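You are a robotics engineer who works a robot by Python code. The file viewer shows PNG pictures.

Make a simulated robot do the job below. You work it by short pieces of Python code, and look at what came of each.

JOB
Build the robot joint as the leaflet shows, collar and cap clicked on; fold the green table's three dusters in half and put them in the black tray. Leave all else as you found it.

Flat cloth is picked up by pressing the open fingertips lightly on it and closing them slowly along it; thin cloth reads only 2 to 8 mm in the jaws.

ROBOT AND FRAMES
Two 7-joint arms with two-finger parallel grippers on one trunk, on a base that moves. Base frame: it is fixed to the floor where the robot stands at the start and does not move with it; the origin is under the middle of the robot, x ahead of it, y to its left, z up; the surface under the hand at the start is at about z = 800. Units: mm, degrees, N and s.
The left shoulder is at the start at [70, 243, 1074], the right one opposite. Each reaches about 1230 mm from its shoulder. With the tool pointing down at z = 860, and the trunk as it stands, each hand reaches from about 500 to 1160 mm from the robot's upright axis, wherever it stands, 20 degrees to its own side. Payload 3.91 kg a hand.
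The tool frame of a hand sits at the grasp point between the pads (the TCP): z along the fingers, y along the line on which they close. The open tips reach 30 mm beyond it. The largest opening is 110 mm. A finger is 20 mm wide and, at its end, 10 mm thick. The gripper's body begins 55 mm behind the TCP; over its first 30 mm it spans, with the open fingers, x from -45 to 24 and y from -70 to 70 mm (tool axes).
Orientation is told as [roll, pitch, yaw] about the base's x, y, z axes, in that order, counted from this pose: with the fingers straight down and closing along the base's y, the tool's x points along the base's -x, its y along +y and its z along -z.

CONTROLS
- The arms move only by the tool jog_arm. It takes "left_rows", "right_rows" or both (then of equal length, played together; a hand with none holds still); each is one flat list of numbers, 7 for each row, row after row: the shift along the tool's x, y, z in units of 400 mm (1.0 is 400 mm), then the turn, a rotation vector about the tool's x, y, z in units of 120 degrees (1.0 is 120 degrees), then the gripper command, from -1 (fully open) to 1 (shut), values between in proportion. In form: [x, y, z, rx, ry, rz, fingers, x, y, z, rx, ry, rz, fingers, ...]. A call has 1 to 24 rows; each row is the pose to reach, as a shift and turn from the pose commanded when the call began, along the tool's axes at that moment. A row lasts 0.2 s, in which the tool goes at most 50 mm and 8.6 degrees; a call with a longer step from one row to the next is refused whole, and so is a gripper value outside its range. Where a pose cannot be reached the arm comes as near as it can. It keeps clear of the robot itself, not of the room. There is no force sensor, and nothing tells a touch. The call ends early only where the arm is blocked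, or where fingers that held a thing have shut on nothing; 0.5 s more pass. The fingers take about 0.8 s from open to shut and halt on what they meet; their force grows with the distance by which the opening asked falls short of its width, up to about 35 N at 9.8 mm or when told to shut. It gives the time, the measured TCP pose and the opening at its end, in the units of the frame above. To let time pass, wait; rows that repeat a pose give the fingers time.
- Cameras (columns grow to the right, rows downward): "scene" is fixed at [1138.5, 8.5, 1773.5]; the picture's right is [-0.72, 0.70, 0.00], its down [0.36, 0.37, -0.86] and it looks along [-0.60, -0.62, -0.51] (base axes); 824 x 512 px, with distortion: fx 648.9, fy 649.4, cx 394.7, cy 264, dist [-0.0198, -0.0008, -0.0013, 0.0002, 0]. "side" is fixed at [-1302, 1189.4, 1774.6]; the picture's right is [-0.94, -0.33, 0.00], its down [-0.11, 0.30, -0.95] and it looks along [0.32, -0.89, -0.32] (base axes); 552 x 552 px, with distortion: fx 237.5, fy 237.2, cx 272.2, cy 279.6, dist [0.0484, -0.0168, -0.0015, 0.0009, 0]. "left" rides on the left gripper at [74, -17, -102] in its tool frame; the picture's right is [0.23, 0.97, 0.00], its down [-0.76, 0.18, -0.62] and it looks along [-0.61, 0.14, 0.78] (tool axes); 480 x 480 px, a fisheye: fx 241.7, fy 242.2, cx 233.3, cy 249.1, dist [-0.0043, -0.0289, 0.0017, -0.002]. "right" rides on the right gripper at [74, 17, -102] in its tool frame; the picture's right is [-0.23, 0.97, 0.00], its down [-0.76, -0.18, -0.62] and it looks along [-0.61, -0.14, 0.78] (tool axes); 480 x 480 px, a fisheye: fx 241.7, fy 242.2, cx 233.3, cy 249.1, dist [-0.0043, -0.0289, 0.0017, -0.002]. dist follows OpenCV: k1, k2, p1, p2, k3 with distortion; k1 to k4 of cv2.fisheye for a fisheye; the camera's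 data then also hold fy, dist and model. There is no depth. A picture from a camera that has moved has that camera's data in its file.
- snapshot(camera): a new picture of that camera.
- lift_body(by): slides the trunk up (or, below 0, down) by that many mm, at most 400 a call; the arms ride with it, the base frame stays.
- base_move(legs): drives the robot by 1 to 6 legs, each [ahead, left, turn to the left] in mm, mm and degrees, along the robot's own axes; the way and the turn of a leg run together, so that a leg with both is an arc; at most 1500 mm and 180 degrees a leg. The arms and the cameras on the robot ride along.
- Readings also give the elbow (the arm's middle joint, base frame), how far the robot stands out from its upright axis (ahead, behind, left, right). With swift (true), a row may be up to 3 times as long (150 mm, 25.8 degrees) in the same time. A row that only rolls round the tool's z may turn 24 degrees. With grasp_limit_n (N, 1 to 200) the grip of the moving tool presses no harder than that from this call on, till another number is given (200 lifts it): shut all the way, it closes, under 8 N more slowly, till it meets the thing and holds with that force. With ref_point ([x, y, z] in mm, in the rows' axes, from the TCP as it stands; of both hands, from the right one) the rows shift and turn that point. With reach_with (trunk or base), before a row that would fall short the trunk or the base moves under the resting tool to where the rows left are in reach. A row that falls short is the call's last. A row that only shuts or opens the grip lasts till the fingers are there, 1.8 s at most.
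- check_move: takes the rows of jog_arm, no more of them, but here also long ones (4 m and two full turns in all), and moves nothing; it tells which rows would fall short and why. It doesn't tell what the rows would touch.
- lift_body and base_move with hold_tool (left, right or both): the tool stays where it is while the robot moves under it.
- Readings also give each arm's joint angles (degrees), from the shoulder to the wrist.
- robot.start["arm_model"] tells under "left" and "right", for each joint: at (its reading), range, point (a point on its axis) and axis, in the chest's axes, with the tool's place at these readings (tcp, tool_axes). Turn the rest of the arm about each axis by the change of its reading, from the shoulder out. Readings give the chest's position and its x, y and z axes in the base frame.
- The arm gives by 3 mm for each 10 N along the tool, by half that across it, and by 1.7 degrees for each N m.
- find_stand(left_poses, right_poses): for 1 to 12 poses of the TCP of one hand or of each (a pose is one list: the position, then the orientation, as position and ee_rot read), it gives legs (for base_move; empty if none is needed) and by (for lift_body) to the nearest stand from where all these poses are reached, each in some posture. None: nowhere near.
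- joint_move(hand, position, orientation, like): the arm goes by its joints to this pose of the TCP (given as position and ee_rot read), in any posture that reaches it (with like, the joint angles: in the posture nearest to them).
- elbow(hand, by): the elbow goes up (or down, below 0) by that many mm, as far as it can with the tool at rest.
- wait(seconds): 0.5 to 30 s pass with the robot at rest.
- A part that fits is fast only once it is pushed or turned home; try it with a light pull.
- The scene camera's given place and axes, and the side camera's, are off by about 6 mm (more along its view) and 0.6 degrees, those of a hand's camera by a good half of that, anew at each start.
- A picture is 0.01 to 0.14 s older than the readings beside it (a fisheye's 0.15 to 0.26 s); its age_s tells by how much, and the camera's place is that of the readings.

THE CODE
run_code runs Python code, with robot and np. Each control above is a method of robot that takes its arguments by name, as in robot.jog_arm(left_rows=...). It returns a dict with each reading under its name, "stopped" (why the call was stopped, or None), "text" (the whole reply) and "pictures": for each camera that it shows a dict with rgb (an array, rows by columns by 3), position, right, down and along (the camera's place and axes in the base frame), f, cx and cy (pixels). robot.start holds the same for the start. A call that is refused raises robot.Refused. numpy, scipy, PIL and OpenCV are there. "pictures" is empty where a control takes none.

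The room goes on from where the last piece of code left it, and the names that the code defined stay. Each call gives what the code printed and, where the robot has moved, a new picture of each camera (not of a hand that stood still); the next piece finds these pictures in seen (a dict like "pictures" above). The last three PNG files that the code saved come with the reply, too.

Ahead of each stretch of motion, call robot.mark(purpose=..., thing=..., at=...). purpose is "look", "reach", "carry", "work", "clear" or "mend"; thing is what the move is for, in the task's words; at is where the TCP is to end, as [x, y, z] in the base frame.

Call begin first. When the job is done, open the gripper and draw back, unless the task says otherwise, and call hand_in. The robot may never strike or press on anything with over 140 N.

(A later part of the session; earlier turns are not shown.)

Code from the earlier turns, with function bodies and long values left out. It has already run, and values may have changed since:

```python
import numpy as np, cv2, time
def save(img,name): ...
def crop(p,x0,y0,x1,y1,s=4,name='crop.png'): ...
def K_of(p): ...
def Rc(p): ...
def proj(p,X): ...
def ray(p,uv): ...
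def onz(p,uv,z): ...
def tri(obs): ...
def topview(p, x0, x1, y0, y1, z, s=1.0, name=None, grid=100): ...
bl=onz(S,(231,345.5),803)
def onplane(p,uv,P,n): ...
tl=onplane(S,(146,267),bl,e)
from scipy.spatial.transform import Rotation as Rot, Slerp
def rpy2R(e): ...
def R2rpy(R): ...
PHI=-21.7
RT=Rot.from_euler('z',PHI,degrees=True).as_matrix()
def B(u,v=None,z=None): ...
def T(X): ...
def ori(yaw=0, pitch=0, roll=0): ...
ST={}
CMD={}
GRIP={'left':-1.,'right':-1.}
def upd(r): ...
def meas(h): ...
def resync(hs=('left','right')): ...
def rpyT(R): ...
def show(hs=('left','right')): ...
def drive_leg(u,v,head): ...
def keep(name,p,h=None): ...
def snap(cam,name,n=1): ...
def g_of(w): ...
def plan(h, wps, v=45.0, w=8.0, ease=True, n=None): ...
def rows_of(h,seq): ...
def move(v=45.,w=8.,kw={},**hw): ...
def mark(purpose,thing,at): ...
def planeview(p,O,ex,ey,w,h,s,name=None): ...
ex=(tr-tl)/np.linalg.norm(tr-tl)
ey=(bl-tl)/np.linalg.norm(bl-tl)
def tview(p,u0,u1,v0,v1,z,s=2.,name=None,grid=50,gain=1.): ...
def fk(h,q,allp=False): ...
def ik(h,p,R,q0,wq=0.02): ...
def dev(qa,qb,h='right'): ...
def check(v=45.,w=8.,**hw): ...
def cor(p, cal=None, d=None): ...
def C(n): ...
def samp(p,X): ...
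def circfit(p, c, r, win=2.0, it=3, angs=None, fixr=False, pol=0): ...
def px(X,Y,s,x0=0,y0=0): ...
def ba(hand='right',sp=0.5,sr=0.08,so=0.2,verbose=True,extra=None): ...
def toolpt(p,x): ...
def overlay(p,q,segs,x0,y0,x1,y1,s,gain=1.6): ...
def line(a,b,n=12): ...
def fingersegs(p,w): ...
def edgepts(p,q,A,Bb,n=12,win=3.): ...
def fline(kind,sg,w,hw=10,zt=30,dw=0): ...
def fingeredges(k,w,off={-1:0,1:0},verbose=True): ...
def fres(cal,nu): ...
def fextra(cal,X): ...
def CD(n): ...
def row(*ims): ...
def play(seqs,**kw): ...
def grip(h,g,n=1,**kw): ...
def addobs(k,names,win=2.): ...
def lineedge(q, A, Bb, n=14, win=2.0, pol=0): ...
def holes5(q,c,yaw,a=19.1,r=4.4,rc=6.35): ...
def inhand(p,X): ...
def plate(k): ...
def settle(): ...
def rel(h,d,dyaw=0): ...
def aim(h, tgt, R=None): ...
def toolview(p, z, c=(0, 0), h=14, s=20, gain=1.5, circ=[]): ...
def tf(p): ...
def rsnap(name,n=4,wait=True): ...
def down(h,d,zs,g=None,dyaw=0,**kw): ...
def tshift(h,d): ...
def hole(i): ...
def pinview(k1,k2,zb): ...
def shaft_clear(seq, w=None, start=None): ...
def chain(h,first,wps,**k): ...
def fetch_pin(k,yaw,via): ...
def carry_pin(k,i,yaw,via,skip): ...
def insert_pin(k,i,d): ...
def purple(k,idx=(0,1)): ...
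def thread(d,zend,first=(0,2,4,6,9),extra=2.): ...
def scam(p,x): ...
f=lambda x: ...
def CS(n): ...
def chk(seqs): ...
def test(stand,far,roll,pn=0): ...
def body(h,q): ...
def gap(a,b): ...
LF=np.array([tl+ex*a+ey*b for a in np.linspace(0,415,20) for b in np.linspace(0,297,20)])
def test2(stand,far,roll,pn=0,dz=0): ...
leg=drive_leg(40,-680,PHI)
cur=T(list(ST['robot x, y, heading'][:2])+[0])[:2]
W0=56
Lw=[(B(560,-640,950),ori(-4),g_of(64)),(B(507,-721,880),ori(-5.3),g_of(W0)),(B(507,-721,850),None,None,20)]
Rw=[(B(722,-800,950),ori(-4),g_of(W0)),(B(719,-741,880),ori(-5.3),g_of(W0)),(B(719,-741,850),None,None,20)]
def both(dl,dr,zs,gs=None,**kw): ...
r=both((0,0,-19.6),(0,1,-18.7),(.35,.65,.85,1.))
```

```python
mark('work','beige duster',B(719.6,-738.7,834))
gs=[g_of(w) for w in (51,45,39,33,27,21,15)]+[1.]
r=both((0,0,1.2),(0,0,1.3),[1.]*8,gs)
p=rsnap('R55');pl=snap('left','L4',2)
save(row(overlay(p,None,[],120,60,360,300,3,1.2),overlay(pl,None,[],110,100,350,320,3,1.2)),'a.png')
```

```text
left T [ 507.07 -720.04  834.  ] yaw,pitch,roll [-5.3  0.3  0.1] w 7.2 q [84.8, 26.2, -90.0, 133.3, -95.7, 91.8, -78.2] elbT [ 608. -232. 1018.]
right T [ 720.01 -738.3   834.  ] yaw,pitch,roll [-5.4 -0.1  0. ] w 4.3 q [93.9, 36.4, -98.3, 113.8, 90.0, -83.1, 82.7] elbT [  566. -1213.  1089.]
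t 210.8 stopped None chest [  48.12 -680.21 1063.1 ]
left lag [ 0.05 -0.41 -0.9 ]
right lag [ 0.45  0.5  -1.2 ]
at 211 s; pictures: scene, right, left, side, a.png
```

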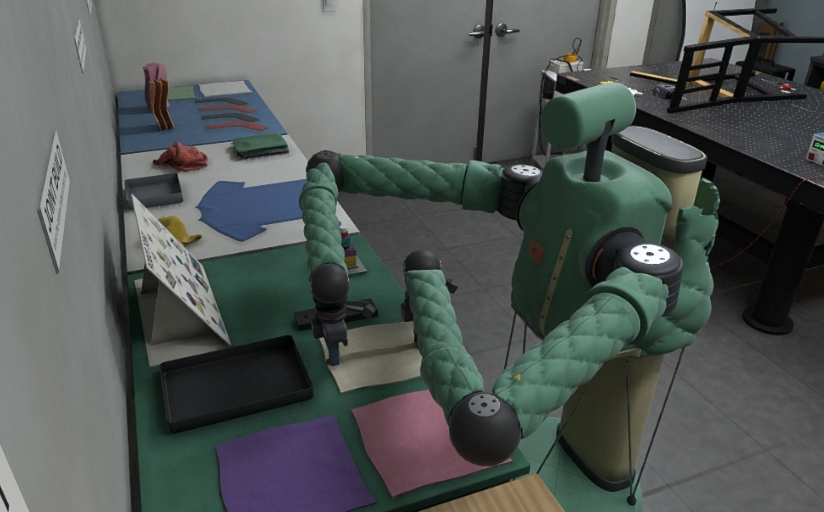

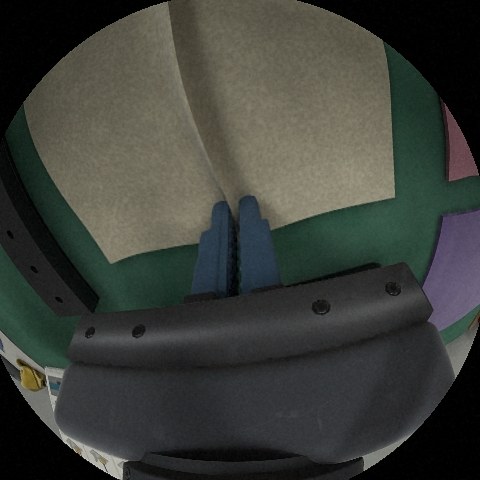

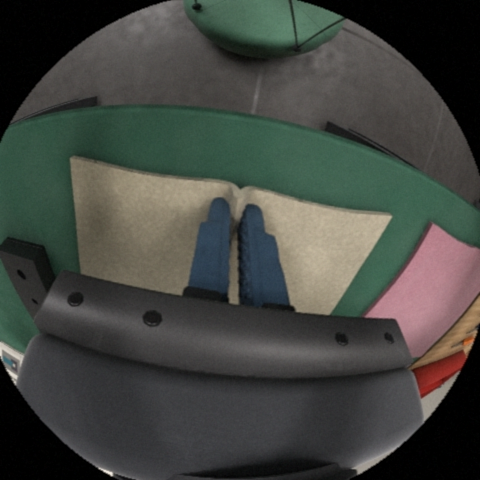

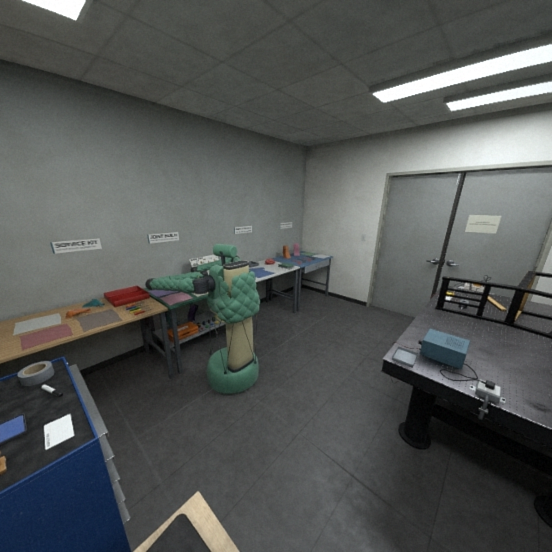

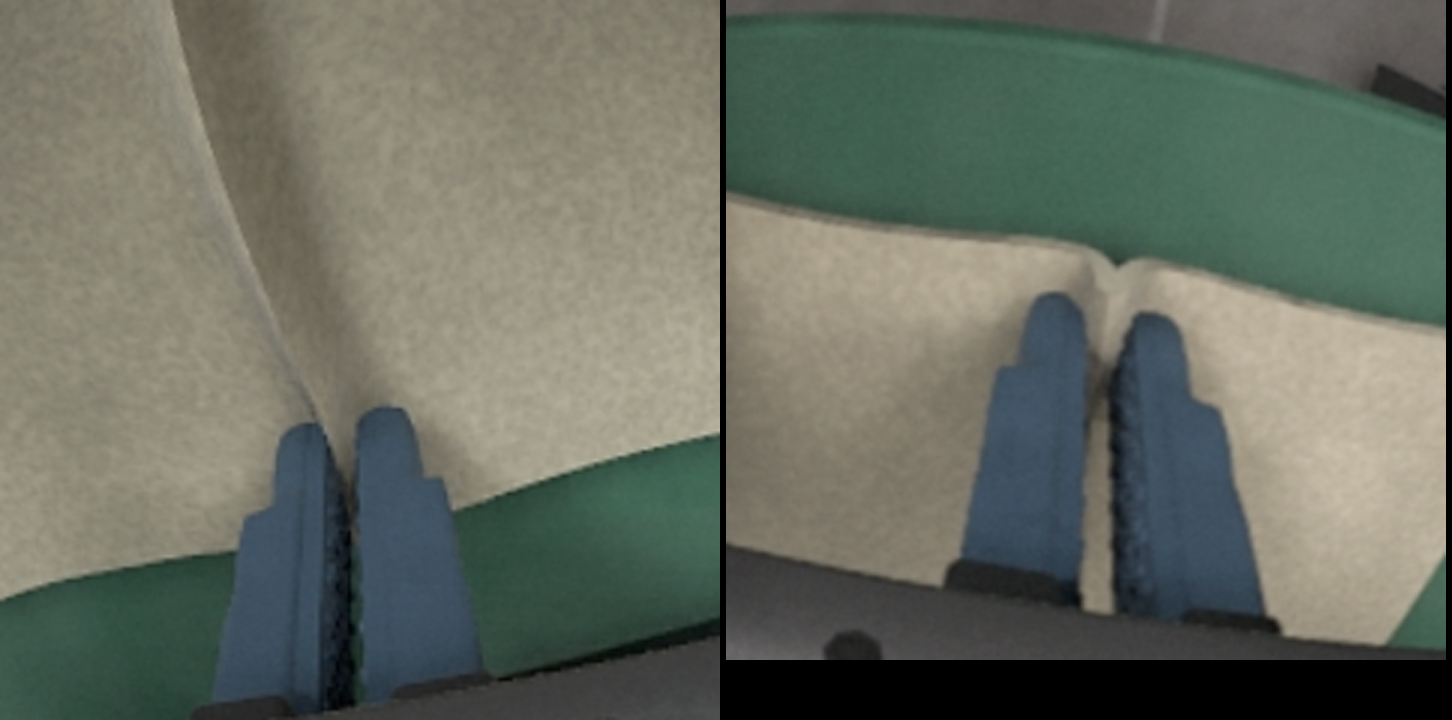

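```python
mark('work','beige duster',B(720,-738,985))
r=both((0,0,1),(0,0,1),(5,14,30,52,76,100,122,140,151))
p=rsnap('R56');pl=snap('left','L5',2);sn=snap('scene','S5',2)
save(row(overlay(p,None,[],100,0,380,300,2.4,1.2),overlay(pl,None,[],110,60,350,320,2.7,1.2)),'a.png');crop(sn,280,200,500,420,4,'b.png')
```

```text
left T [ 506.72 -719.43  983.2 ] yaw,pitch,roll [-5.3  0.2  0.1] w 4.0 q [94.5, 25.5, -79.0, 132.1, -79.0, 97.1, -77.7] elbT [ 610. -236. 1112.]
right T [ 719.6  -738.36  982.8 ] yaw,pitch,roll [-5.4 -0.1  0. ] w 4.0 q [102.3, 36.5, -91.7, 112.8, 100.9, -91.3, 81.7] elbT [  555. -1214.  1161.]
t 213.6 stopped None chest [  48.92 -680.33 1064.4 ]
left lag [-0.35  0.61 -1.8 ]
right lag [-0.41 -0.05 -2.2 ]
at 216 s; pictures: scene, right, left, side, a.png, b.png
```

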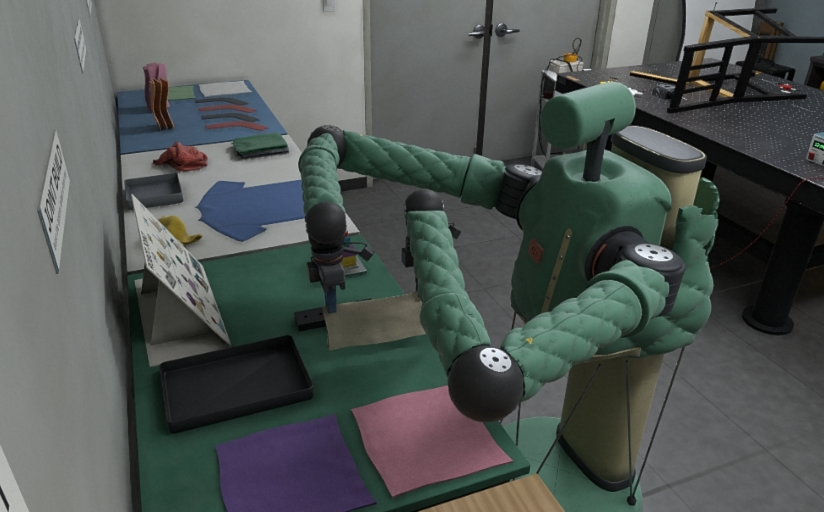

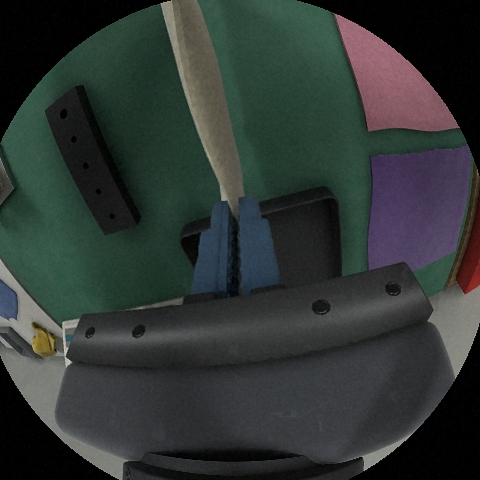

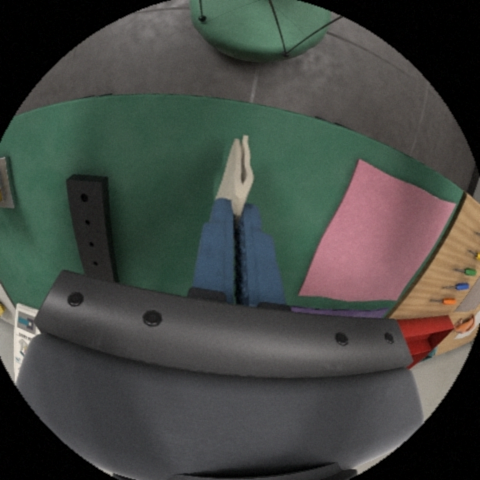

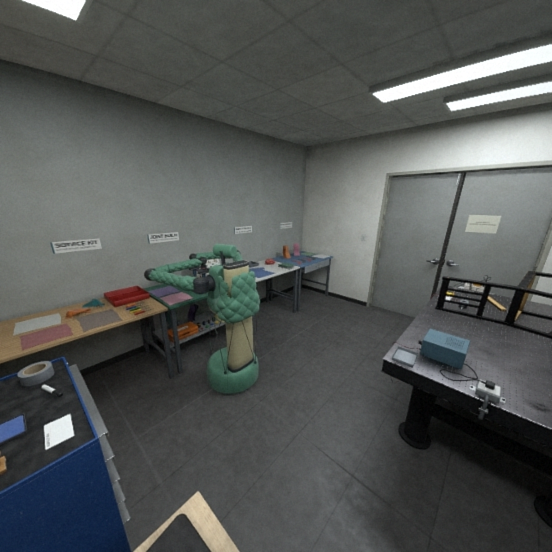

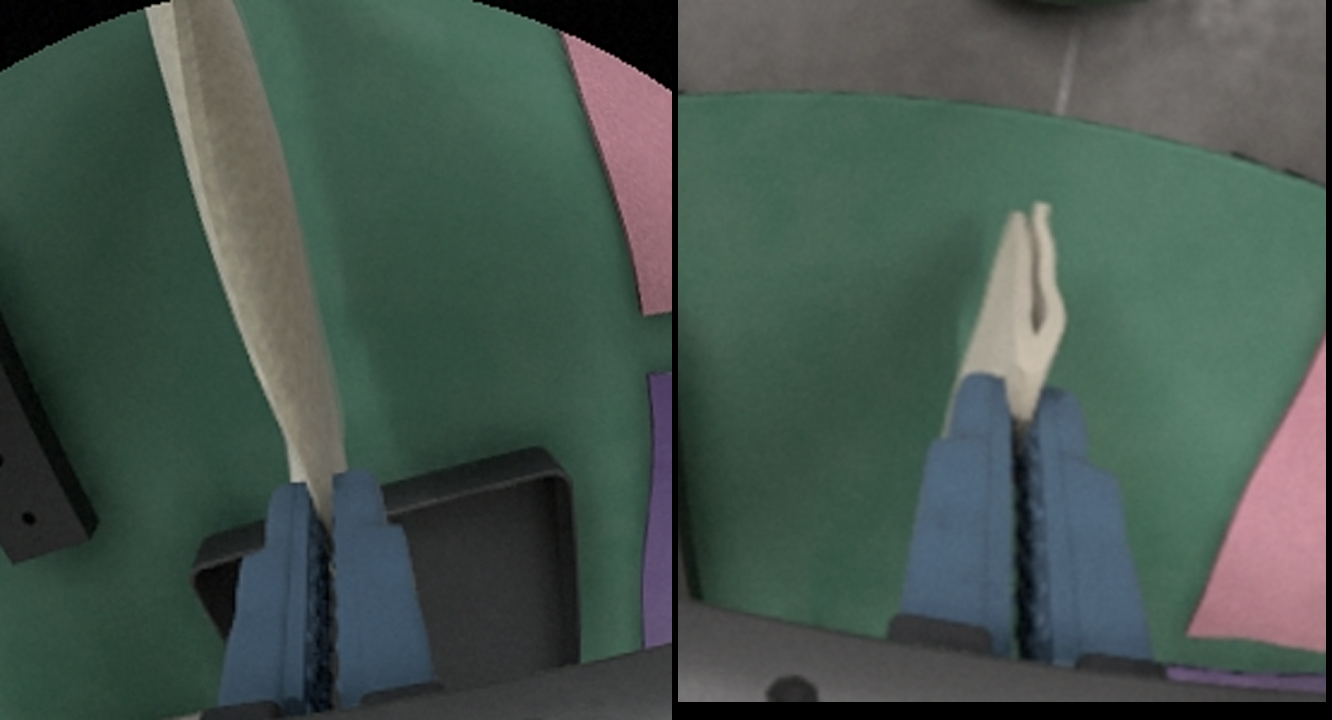

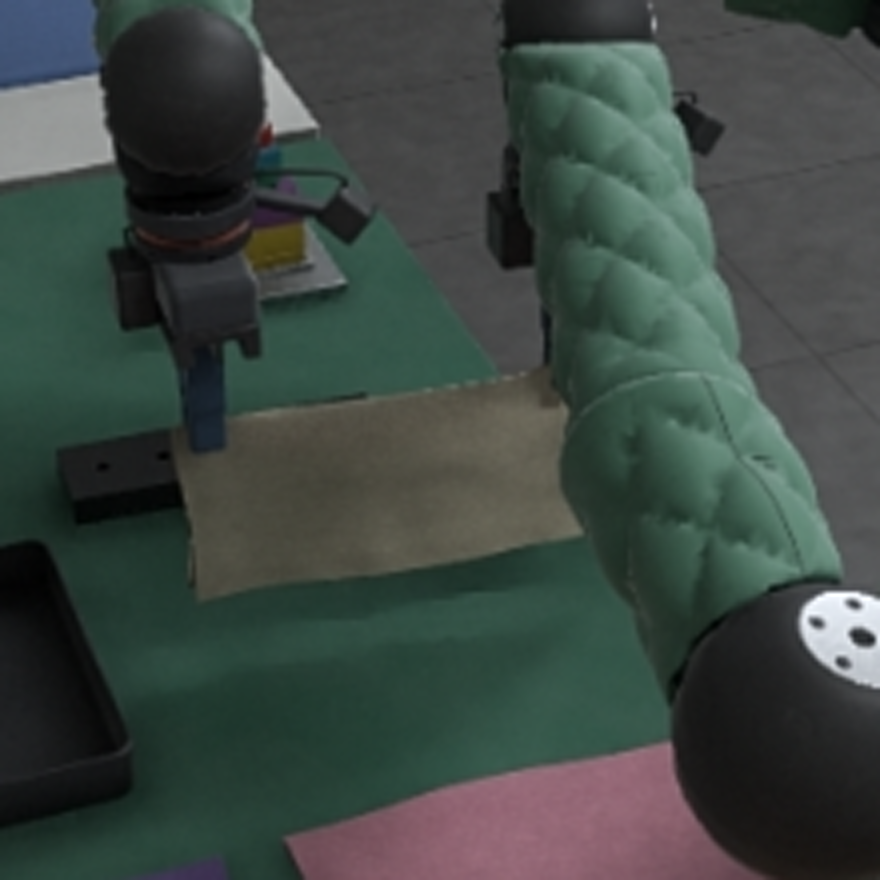

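```python
def vplane(sn,uv,a,b):
    a=B(*a,0);b=B(*b,0);n=np.cross(b-a,[0,0,1]);n/=np.linalg.norm(n);return T(onplane(sn,uv,a,n))
for uv in [px(200,598,4,280,200),px(400,567,4,280,200),px(575,537,4,280,200),px(175,432,4,280,200),px(380,395,4,280,200)]: print(vplane(CS('S5'),uv,(506.7,-717),(719.6,-736)))
PAIR={}
def frameR(yaw,roll): return RT@Rot.from_euler('z',yaw,degrees=True).as_matrix()@Rot.from_euler('x',roll,degrees=True).as_matrix()
def pair_init():
    tips={h:CMD[h][0]+CMD[h][1][:,2]*30 for h in CMD};c=(tips['left']+tips['right'])/2;d=T(tips['right']-tips['left']);yaw=np.degrees(np.arctan2(d[1],d[0]))
    F=frameR(yaw,0);PAIR['rel']={h:(F.T@(CMD[h][0]-c),F.T@CMD[h][1]) for h in CMD};PAIR['now']=np.r_[T(c),yaw,0.];print('pair',PAIR['now'],np.linalg.norm(d))
def pair_seq(states,gs=None):
    seq={h:[] for h in CMD}
    for i,s in enumerate(states):
        F=frameR(s[3],s[4])
        for h in seq: seq[h].append((B(np.array(s[:3],float))+F@PAIR['rel'][h][0],F@PAIR['rel'][h][1],GRIP[h] if gs is None else gs[i]))
    return seq
def smooth(wps,n):
    from scipy.interpolate import PchipInterpolator
    W=np.array([PAIR['now']]+[list(w) for w in wps],float);d=np.r_[0,np.cumsum(np.linalg.norm(np.diff(W*[1,1,1,2,2],axis=0),axis=1))]
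    t=np.arange(1,n+1)/n;s=(0.5*(1-np.cos(np.pi*t))*0.7+0.3*t)*d[-1]
    return list(PchipInterpolator(d,W)(s))
def pair_go(states,gs=None):
    seq=pair_seq(states,gs);t=chk({h:s[:24] for h,s in seq.items()})
    if t!='every row is in reach': print(t);return None
    r=play(seq);PAIR['now']=np.array(states[-1],float);show();return r
pair_init()
mark('carry','beige duster',B(1059,-690,846))
r=pair_go(smooth([(780,-760,958,-3,-10),(930,-810,950,-1.2,-26),(953,-820,925,-1,-30)],16))
p=rsnap('R57');pl=snap('left','L6',2);sn=snap('scene','S6',2)
crop(sn,130,230,370,450,4,'b.png')
```

```text
[ 730.54 -736.98  845.95]
[ 609.59 -726.18  841.06]
[ 499.27 -716.34  838.7 ]
[ 738.97 -737.73  964.35]
[ 620.32 -727.14  965.71]
pair [ 613.   -730.5   953.1    -5.12    0.  ] 212.8520613008012
left T [ 847.21 -801.55  950.5 ] yaw,pitch,roll [ -0.9  -0.1 -29.8] w 4.0 q [82.3, 21.6, -72.9, 91.8, -86.1, 76.5, -112.8] elbT [ 621. -271. 1007.]
right T [1060.87 -804.57  950.5 ] yaw,pitch,roll [ -1.    0.3 -30.1] w 4.0 q [101.2, 11.5, -106.9, 52.8, 83.6, -103.7, 38.3] elbT [ 638. -995. 1158.]
t 220.3 stopped None chest [  51.87 -679.37 1064.3 ]
at 221 s; pictures: scene, right, left, side, b.png
```

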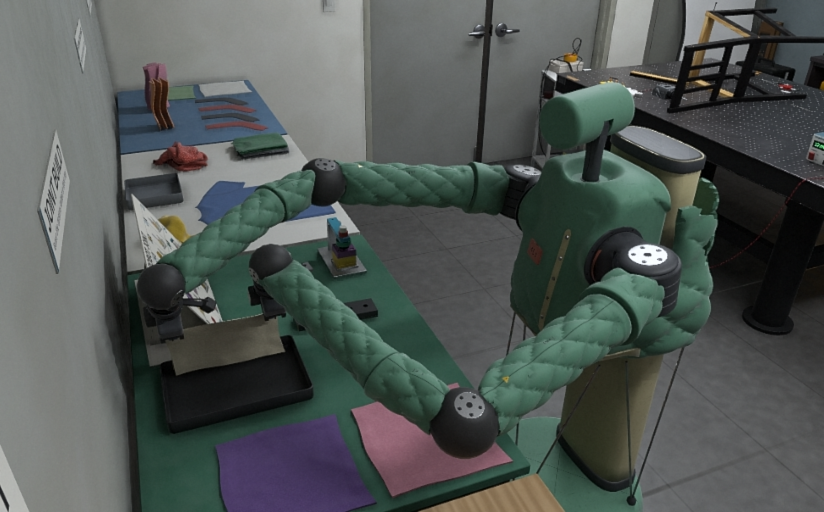

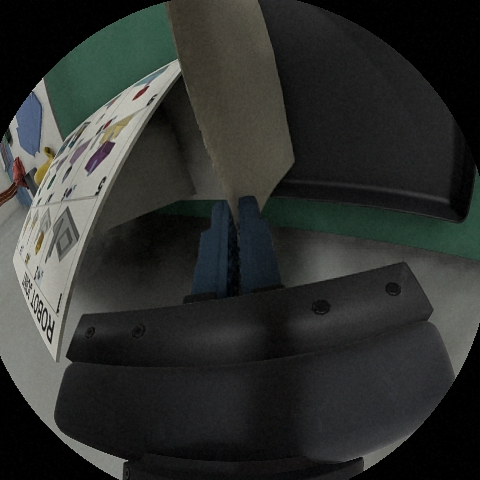

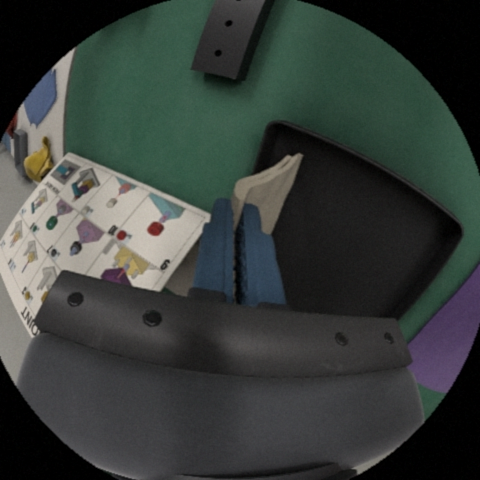

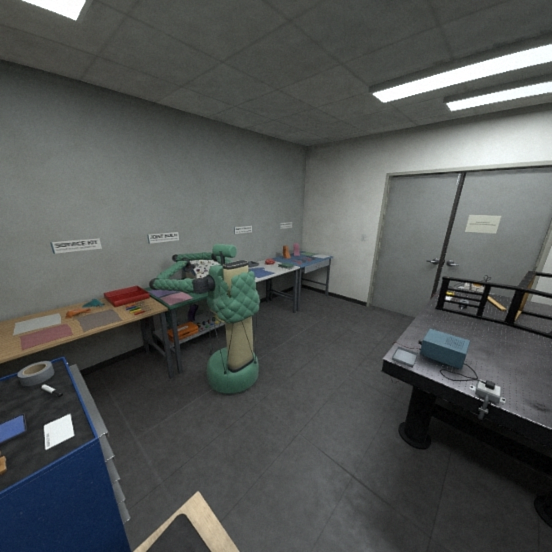

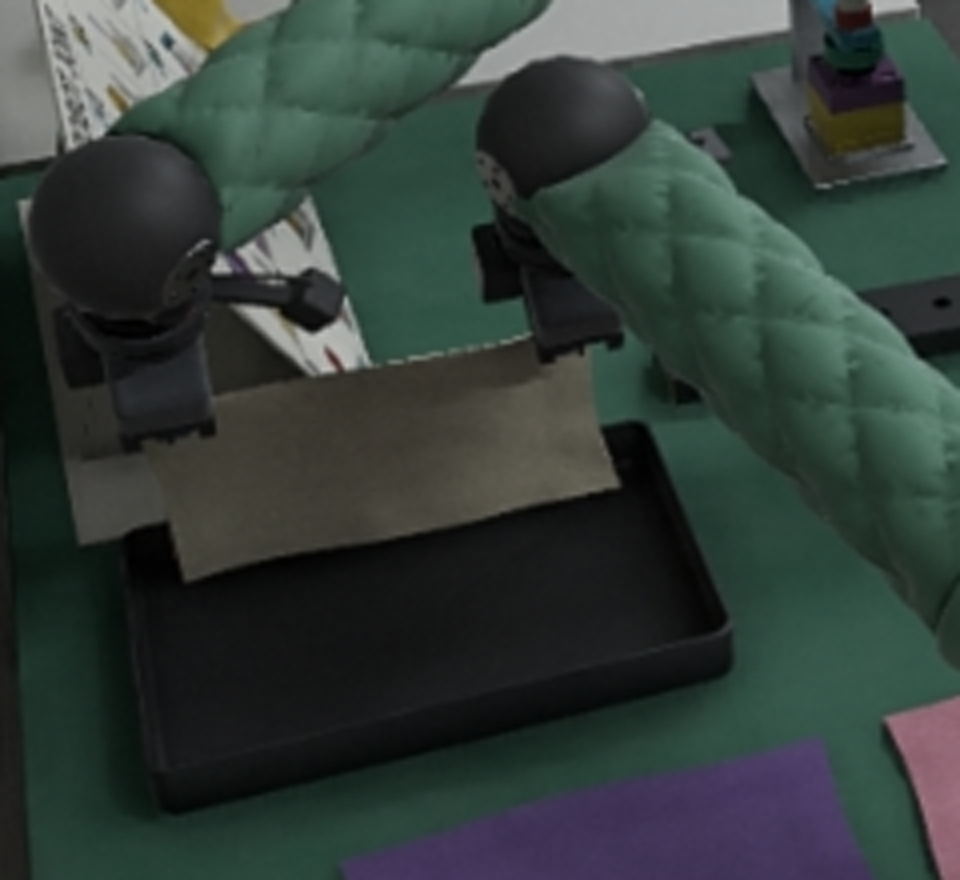

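```python
LAY=[(-819,916),(-814,911),(-805,907),(-792,899),(-778,888),(-764,876),(-750,863),(-737,850),(-725,838),(-715,828),(-708,822),(-705,819)]
mark('carry','beige duster',B(1059,-690,845))
r=pair_go([(953,v,z,-1,-30) for v,z in LAY])
p=rsnap('R58');pl=snap('left','L7',2);sn=snap('scene','S7',2)
save(row(overlay(p,None,[],20,0,380,300,2.2,1.5),overlay(pl,None,[],60,60,380,320,2.4,1.4)),'a.png');crop(sn,130,260,370,450,4,'b.png')
```

```text
left T [ 846.91 -686.94  845.2 ] yaw,pitch,roll [ -1.   -0.1 -30. ] w 4.0 q [74.7, 32.4, -73.6, 96.9, -87.7, 73.0, -120.5] elbT [ 570. -177.  947.]
right T [1060.59 -688.65  844.2 ] yaw,pitch,roll [ -1.    0.1 -30.1] w 4.0 q [94.1, 0.1, -108.4, 42.3, 83.6, -100.3, 41.2] elbT [ 649. -887. 1090.]
t 224.5 stopped None chest [  51.41 -677.4  1062.2 ]
at 225 s; pictures: scene, right, left, side, a.png, b.png
```

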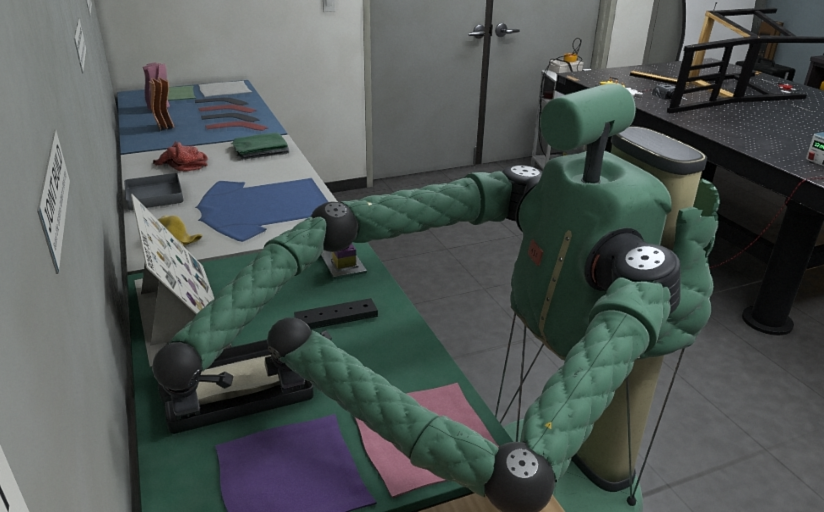

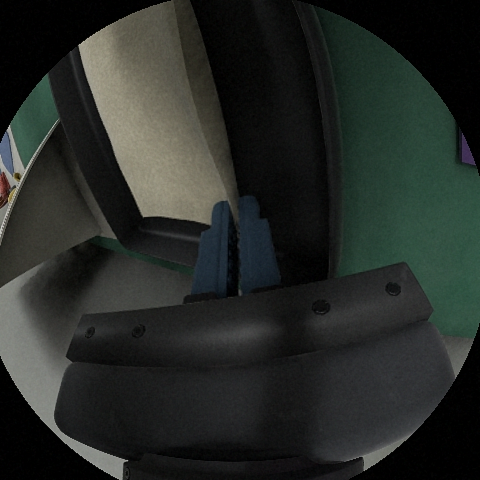

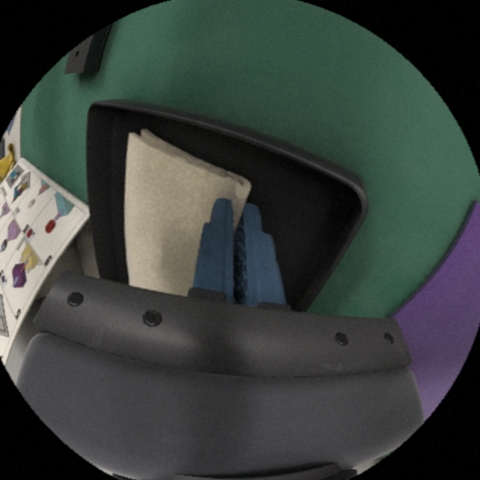

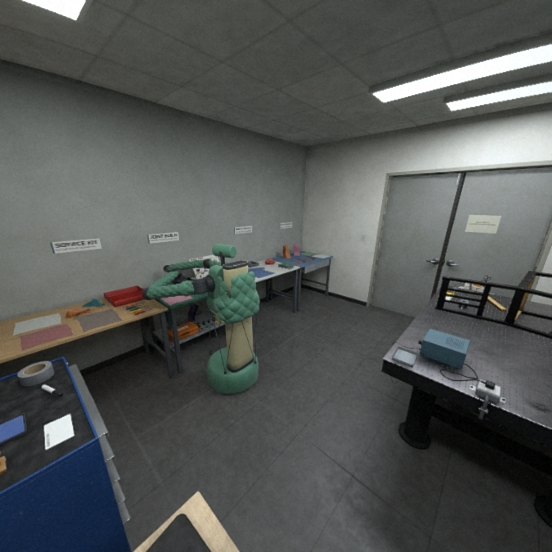

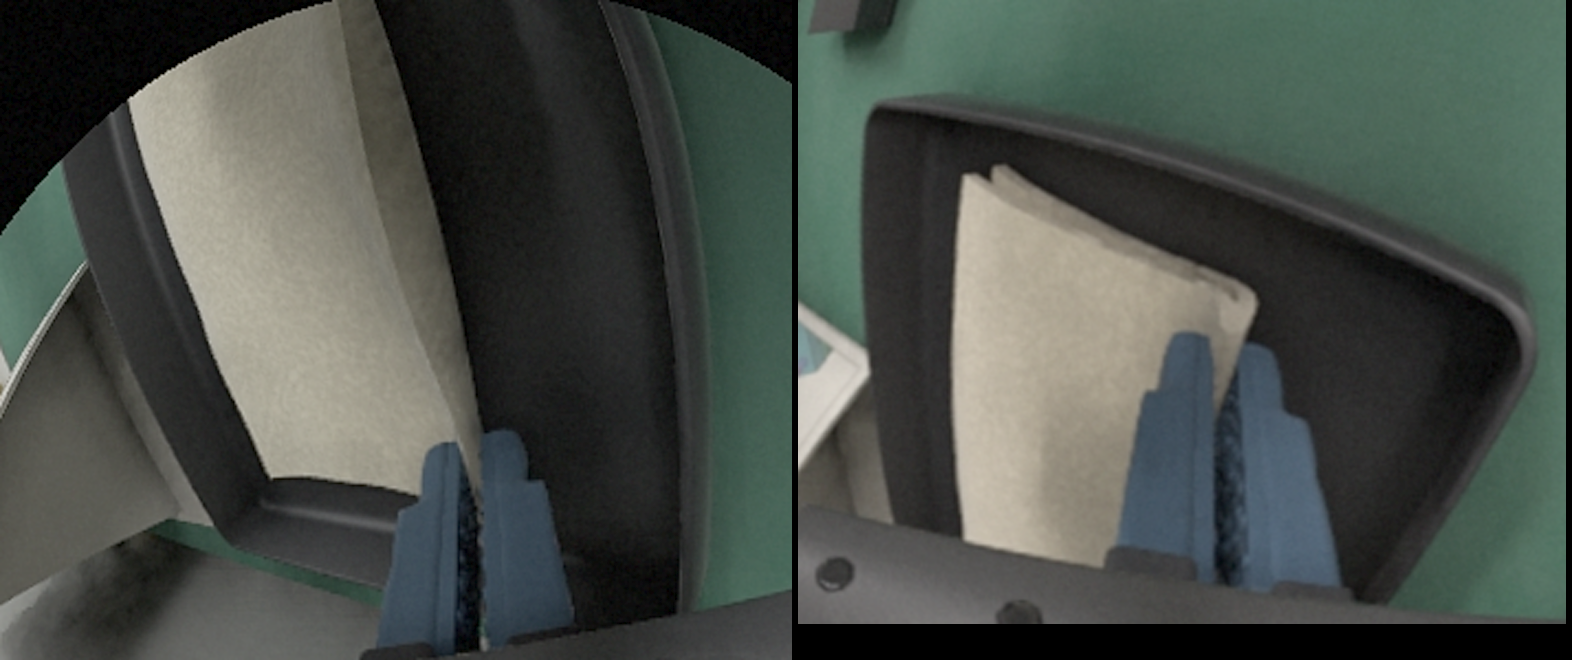

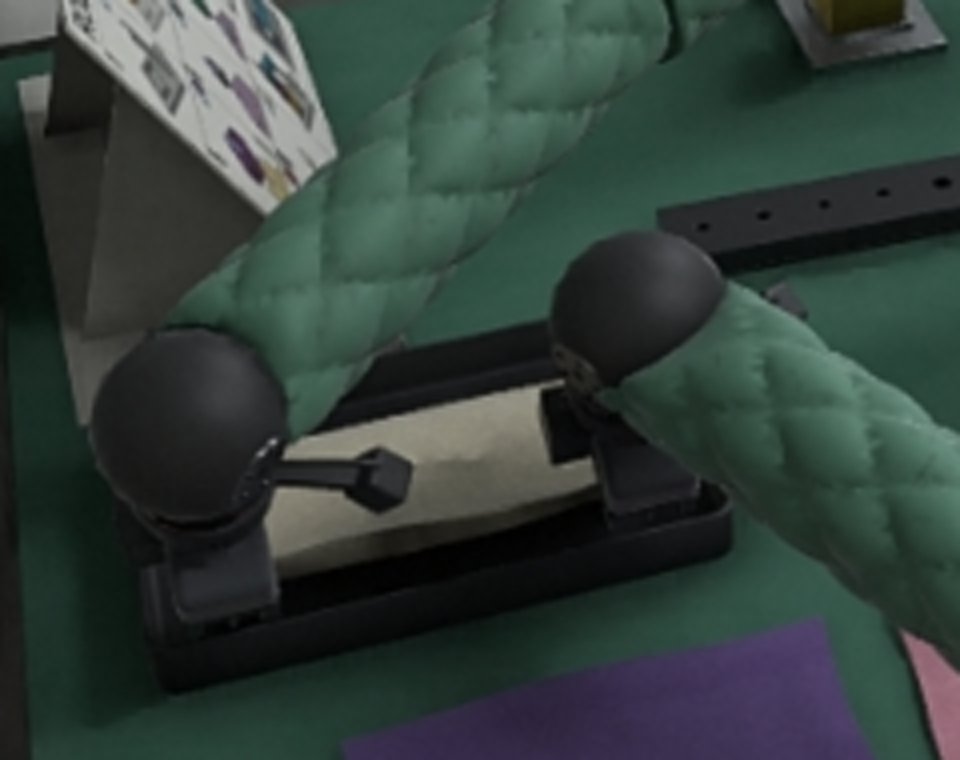

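```python
def release(z_end=None):
    u,v,z,y,r_=PAIR['now']
    st=[(u,v+.5,z+1,y,r_),(u,v+3,z+3,y,r_),(u,v+7,z+7,y,r_),(u,v+15,z+17,y,r_),(u,v+26,z+34,y,r_+2),(u,v+38,z+58,y,r_+8),(u,v+46,z+80,y,r_+15),(u,v+50,z+90,y,r_+20)]
    return pair_go(st,[g_of(16),g_of(24),g_of(28),g_of(28),g_of(28),g_of(32),g_of(40),g_of(46)])
mark('clear','beige duster',B(1059,-650,938))
r=release()
p=rsnap('R59');pl=snap('left','L8',2);sn=snap('scene','S8',2)
save(row(tview(C('R59'),780,1120,-880,-620,810,2.6,gain=1.4),tview(C('L8'),780,1120,-880,-620,810,2.6,gain=1.4)),'a.png')
```

```text
left T [ 845.81 -647.12  938.5 ] yaw,pitch,roll [ -1.3  -0.  -10.2] w 46.4 q [86.9, 31.3, -78.2, 96.4, -87.7, 91.1, -116.3] elbT [ 589. -187. 1047.]
right T [1059.67 -651.46  938.6 ] yaw,pitch,roll [ -1.    0.1 -10.1] w 45.7 q [96.9, 3.9, -96.1, 45.6, 90.9, -97.0, 41.9] elbT [ 648. -922. 1126.]
t 227.7 stopped None chest [  51.82 -677.88 1064.5 ]
at 228 s; pictures: scene, right, left, side, a.png
```

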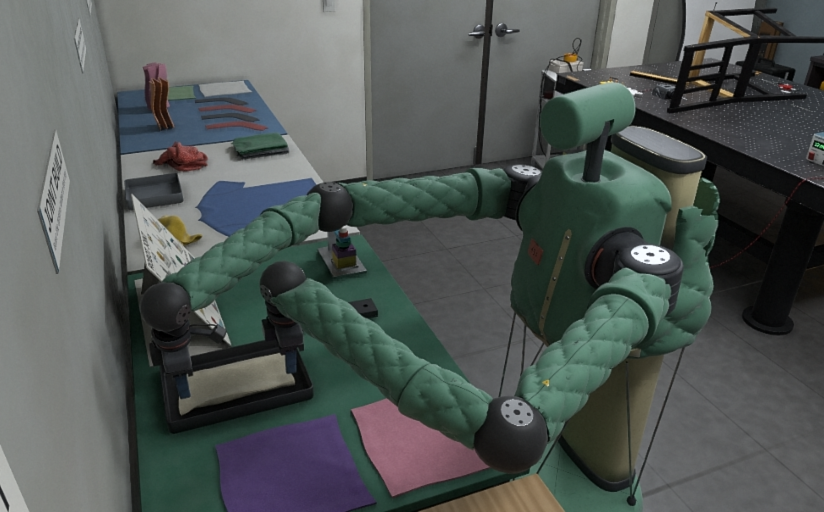

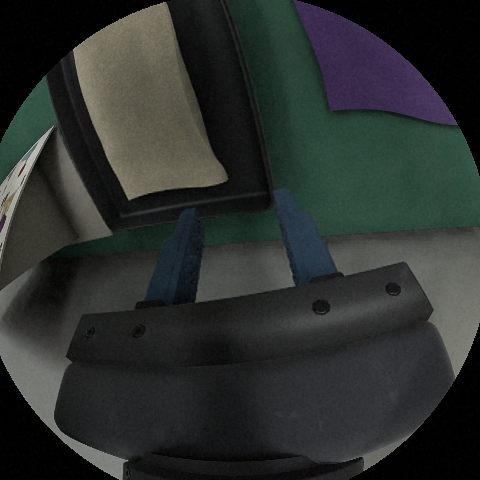

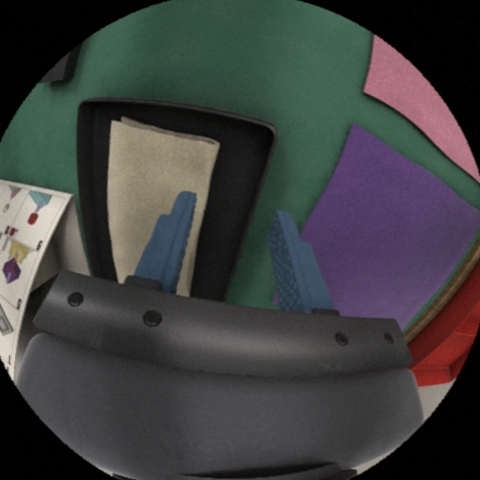

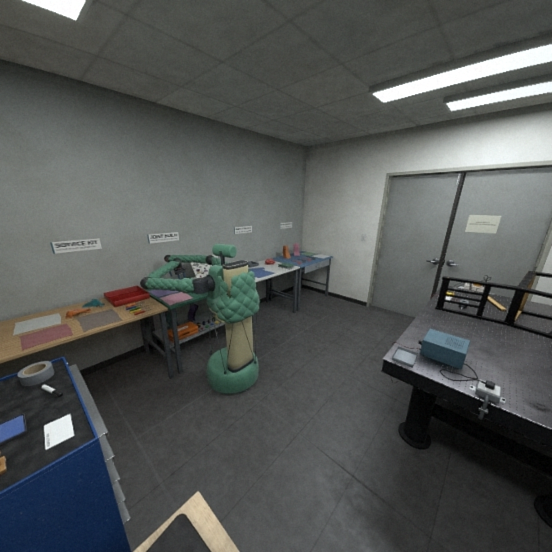

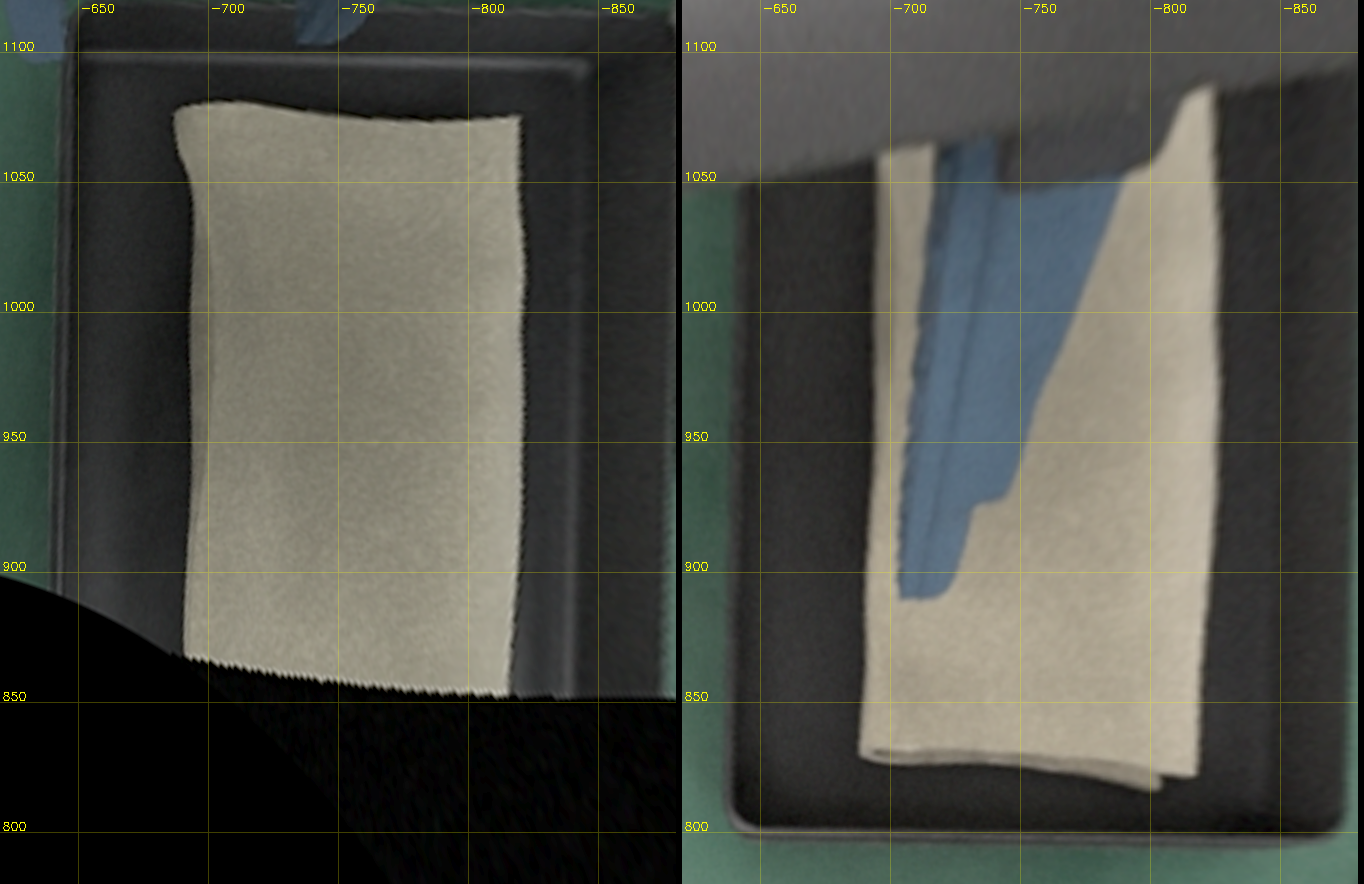

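```python
mark('reach','purple duster',B(1014,-457,834))
Lw=[(B(822,-545,925),ori(-1.6),g_of(W0)),(B(803,-453,880),None,None),(B(803,-453,850),None,None,20)]
Rw=[(B(1034,-550,925),ori(-1.6),g_of(W0)),(B(1014,-459,880),None,None),(B(1014,-459,850),None,None,20)]
if check(left=Lw,right=Rw):
    r=move(left=Lw,right=Rw);p=rsnap('R60');pl=snap('left','L9',3);sn=snap('scene','S9',2)
    save(row(tview(C('R60'),740,1060,-610,-290,804,2.3,gain=1.5),tview(C('L9'),740,1060,-610,-290,804,2.3,gain=1.4)),'a.png')
```

```text
left T [ 803.21 -452.16  850.2 ] yaw,pitch,roll [-1.6  0.1 -0.1] w 55.4 q [83.5, 48.6, -83.2, 106.5, -94.3, 92.7, -124.2] elbT [ 491.  -55. 1027.]
right T [1013.68 -458.81  848.8 ] yaw,pitch,roll [-1.4  0.1 -0.2] w 55.8 q [90.6, -8.4, -94.3, 39.4, 93.3, -87.2, 49.2] elbT [ 638. -806. 1069.]
t 230.9 stopped None chest [  50.84 -675.15 1065.  ]
at 231 s; pictures: scene, right, left, side, a.png
```

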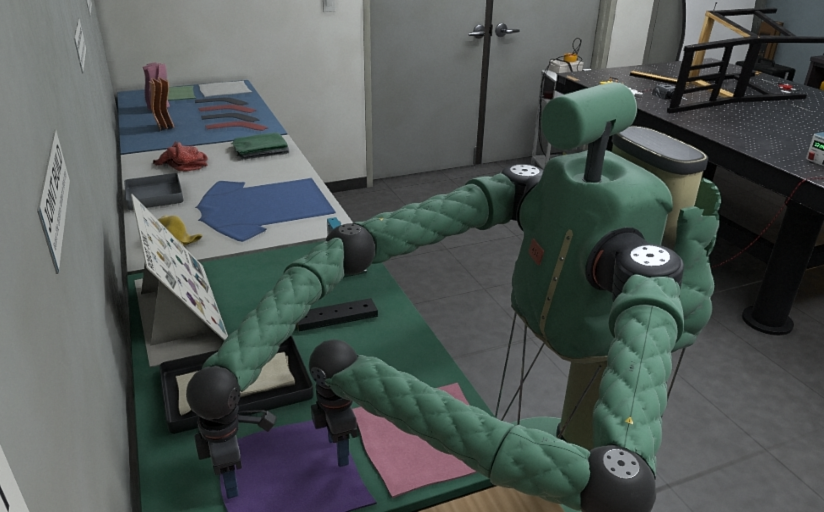

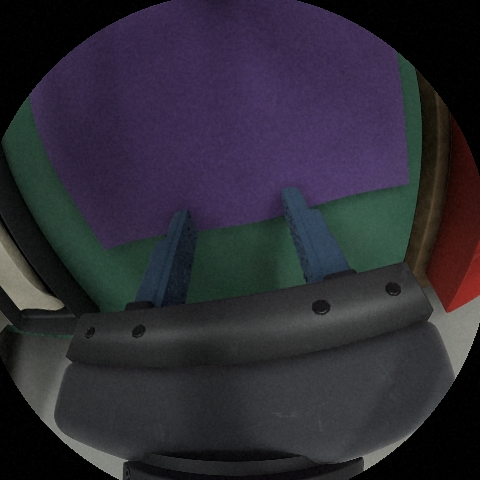

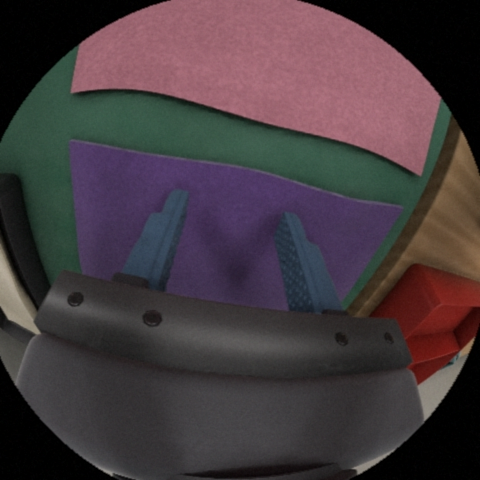

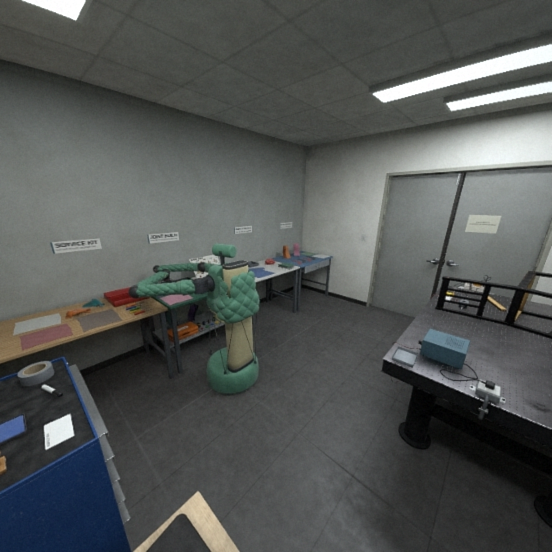

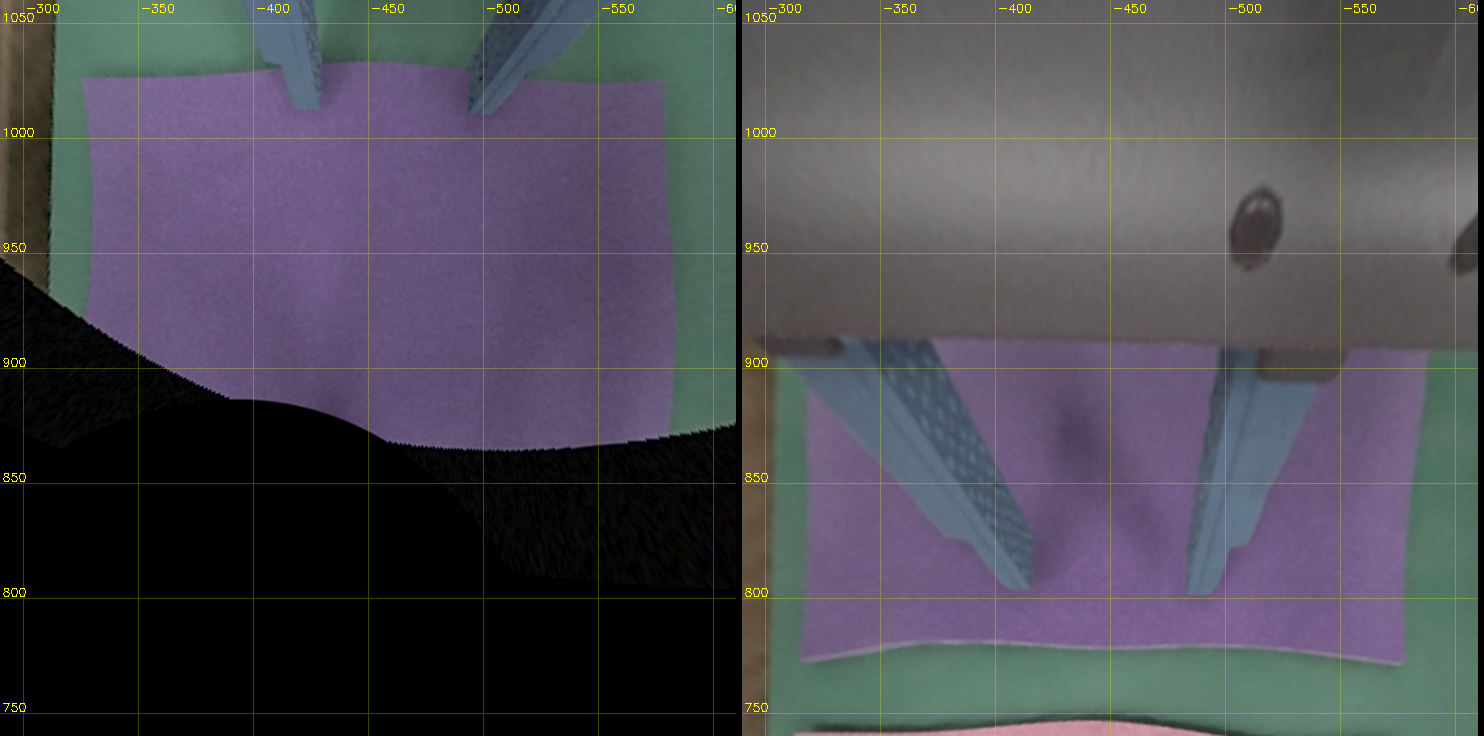

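```python
def pinch(dl,dr,name):
    zl,zr=T(meas('left')[0])[2],T(meas('right')[0])[2]
    mark('reach',name,meas('right')[0]-[0,0,zr-834])
    r=both((*dl,831.6-zl),(*dr,831.6-zr),(.35,.65,.87,1.))
    mark('work',name,meas('right')[0])
    r=both((0,0,0),(0,0,0),[1.]*8,[g_of(w) for w in (51,45,39,33,27,21,15)]+[1.])
    return min(ST['left_gripper_width'],ST['right_gripper_width'])>2
if pinch((0,0),(-2.5,2.3),'purple duster'):
    p=rsnap('R61',2,wait=False);pl=snap('left','L10',2)
    mark('work','purple duster',B(1011,-456,985))
    r=both((0,0,1),(0,0,1),(5,14,30,52,76,100,122,140,151))
    p2=rsnap('R62',2);pl2=snap('left','L11',2);sn=snap('scene','S10',2)
    save(np.vstack([row(overlay(a,None,[],40,0,440,300,1.8,1.5),overlay(b,None,[],40,20,440,320,1.8,1.5)) for a,b in((p,pl),(p2,pl2))]),'a.png')
```

```text
left T [ 803.28 -451.81  834.3 ] yaw,pitch,roll [-1.7  0.3 -0.1] w 55.4 q [82.4, 48.6, -83.7, 106.3, -95.5, 91.6, -124.3] elbT [ 491.  -55. 1019.]
right T [1011.42 -456.37  834.2 ] yaw,pitch,roll [-1.4  0.1 -0.1] w 55.8 q [89.6, -8.5, -94.3, 39.4, 92.5, -86.5, 49.3] elbT [ 638. -805. 1060.]
t 232.5 stopped None chest [  49.96 -675.39 1065.3 ]
left lag [0.04 0.45 2.7 ]
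right lag [0.2  0.23 2.6 ]
left T [ 803.26 -451.49  834.2 ] yaw,pitch,roll [-1.8  0.2  0. ] w 7.9 q [82.4, 48.5, -83.6, 106.1, -95.4, 91.7, -124.7] elbT [ 492.  -56. 1019.]
right T [1011.55 -456.97  835.1 ] yaw,pitch,roll [-1.5 -0.4 -0.3] w 6.8 q [89.5, -9.0, -93.9, 38.2, 92.5, -87.2, 48.7] elbT [ 637. -800. 1058.]
t 240.7 stopped None chest [  48.83 -675.52 1065.  ]
left lag [-0.02  0.32 -0.1 ]
right lag [ 0.13 -0.59  0.9 ]
left T [ 803.11 -451.66  982.3 ] yaw,pitch,roll [-1.8  0.1 -0.1] w 4.3 q [91.3, 47.7, -78.7, 105.2, -86.6, 101.3, -123.9] elbT [ 499.  -61. 1080.]
right T [1011.57 -456.21  982.7 ] yaw,pitch,roll [-1.5 -0.  -0.2] w 4.7 q [98.1, -9.3, -90.8, 37.2, 96.1, -94.6, 48.3] elbT [ 631. -797. 1137.]
t 243.1 stopped None chest [  50.93 -675.11 1062.8 ]
left lag [-0.15 -0.17 -2.9 ]
right lag [ 0.02  0.76 -3.4 ]
at 245 s; pictures: scene, right, left, side, a.png
```

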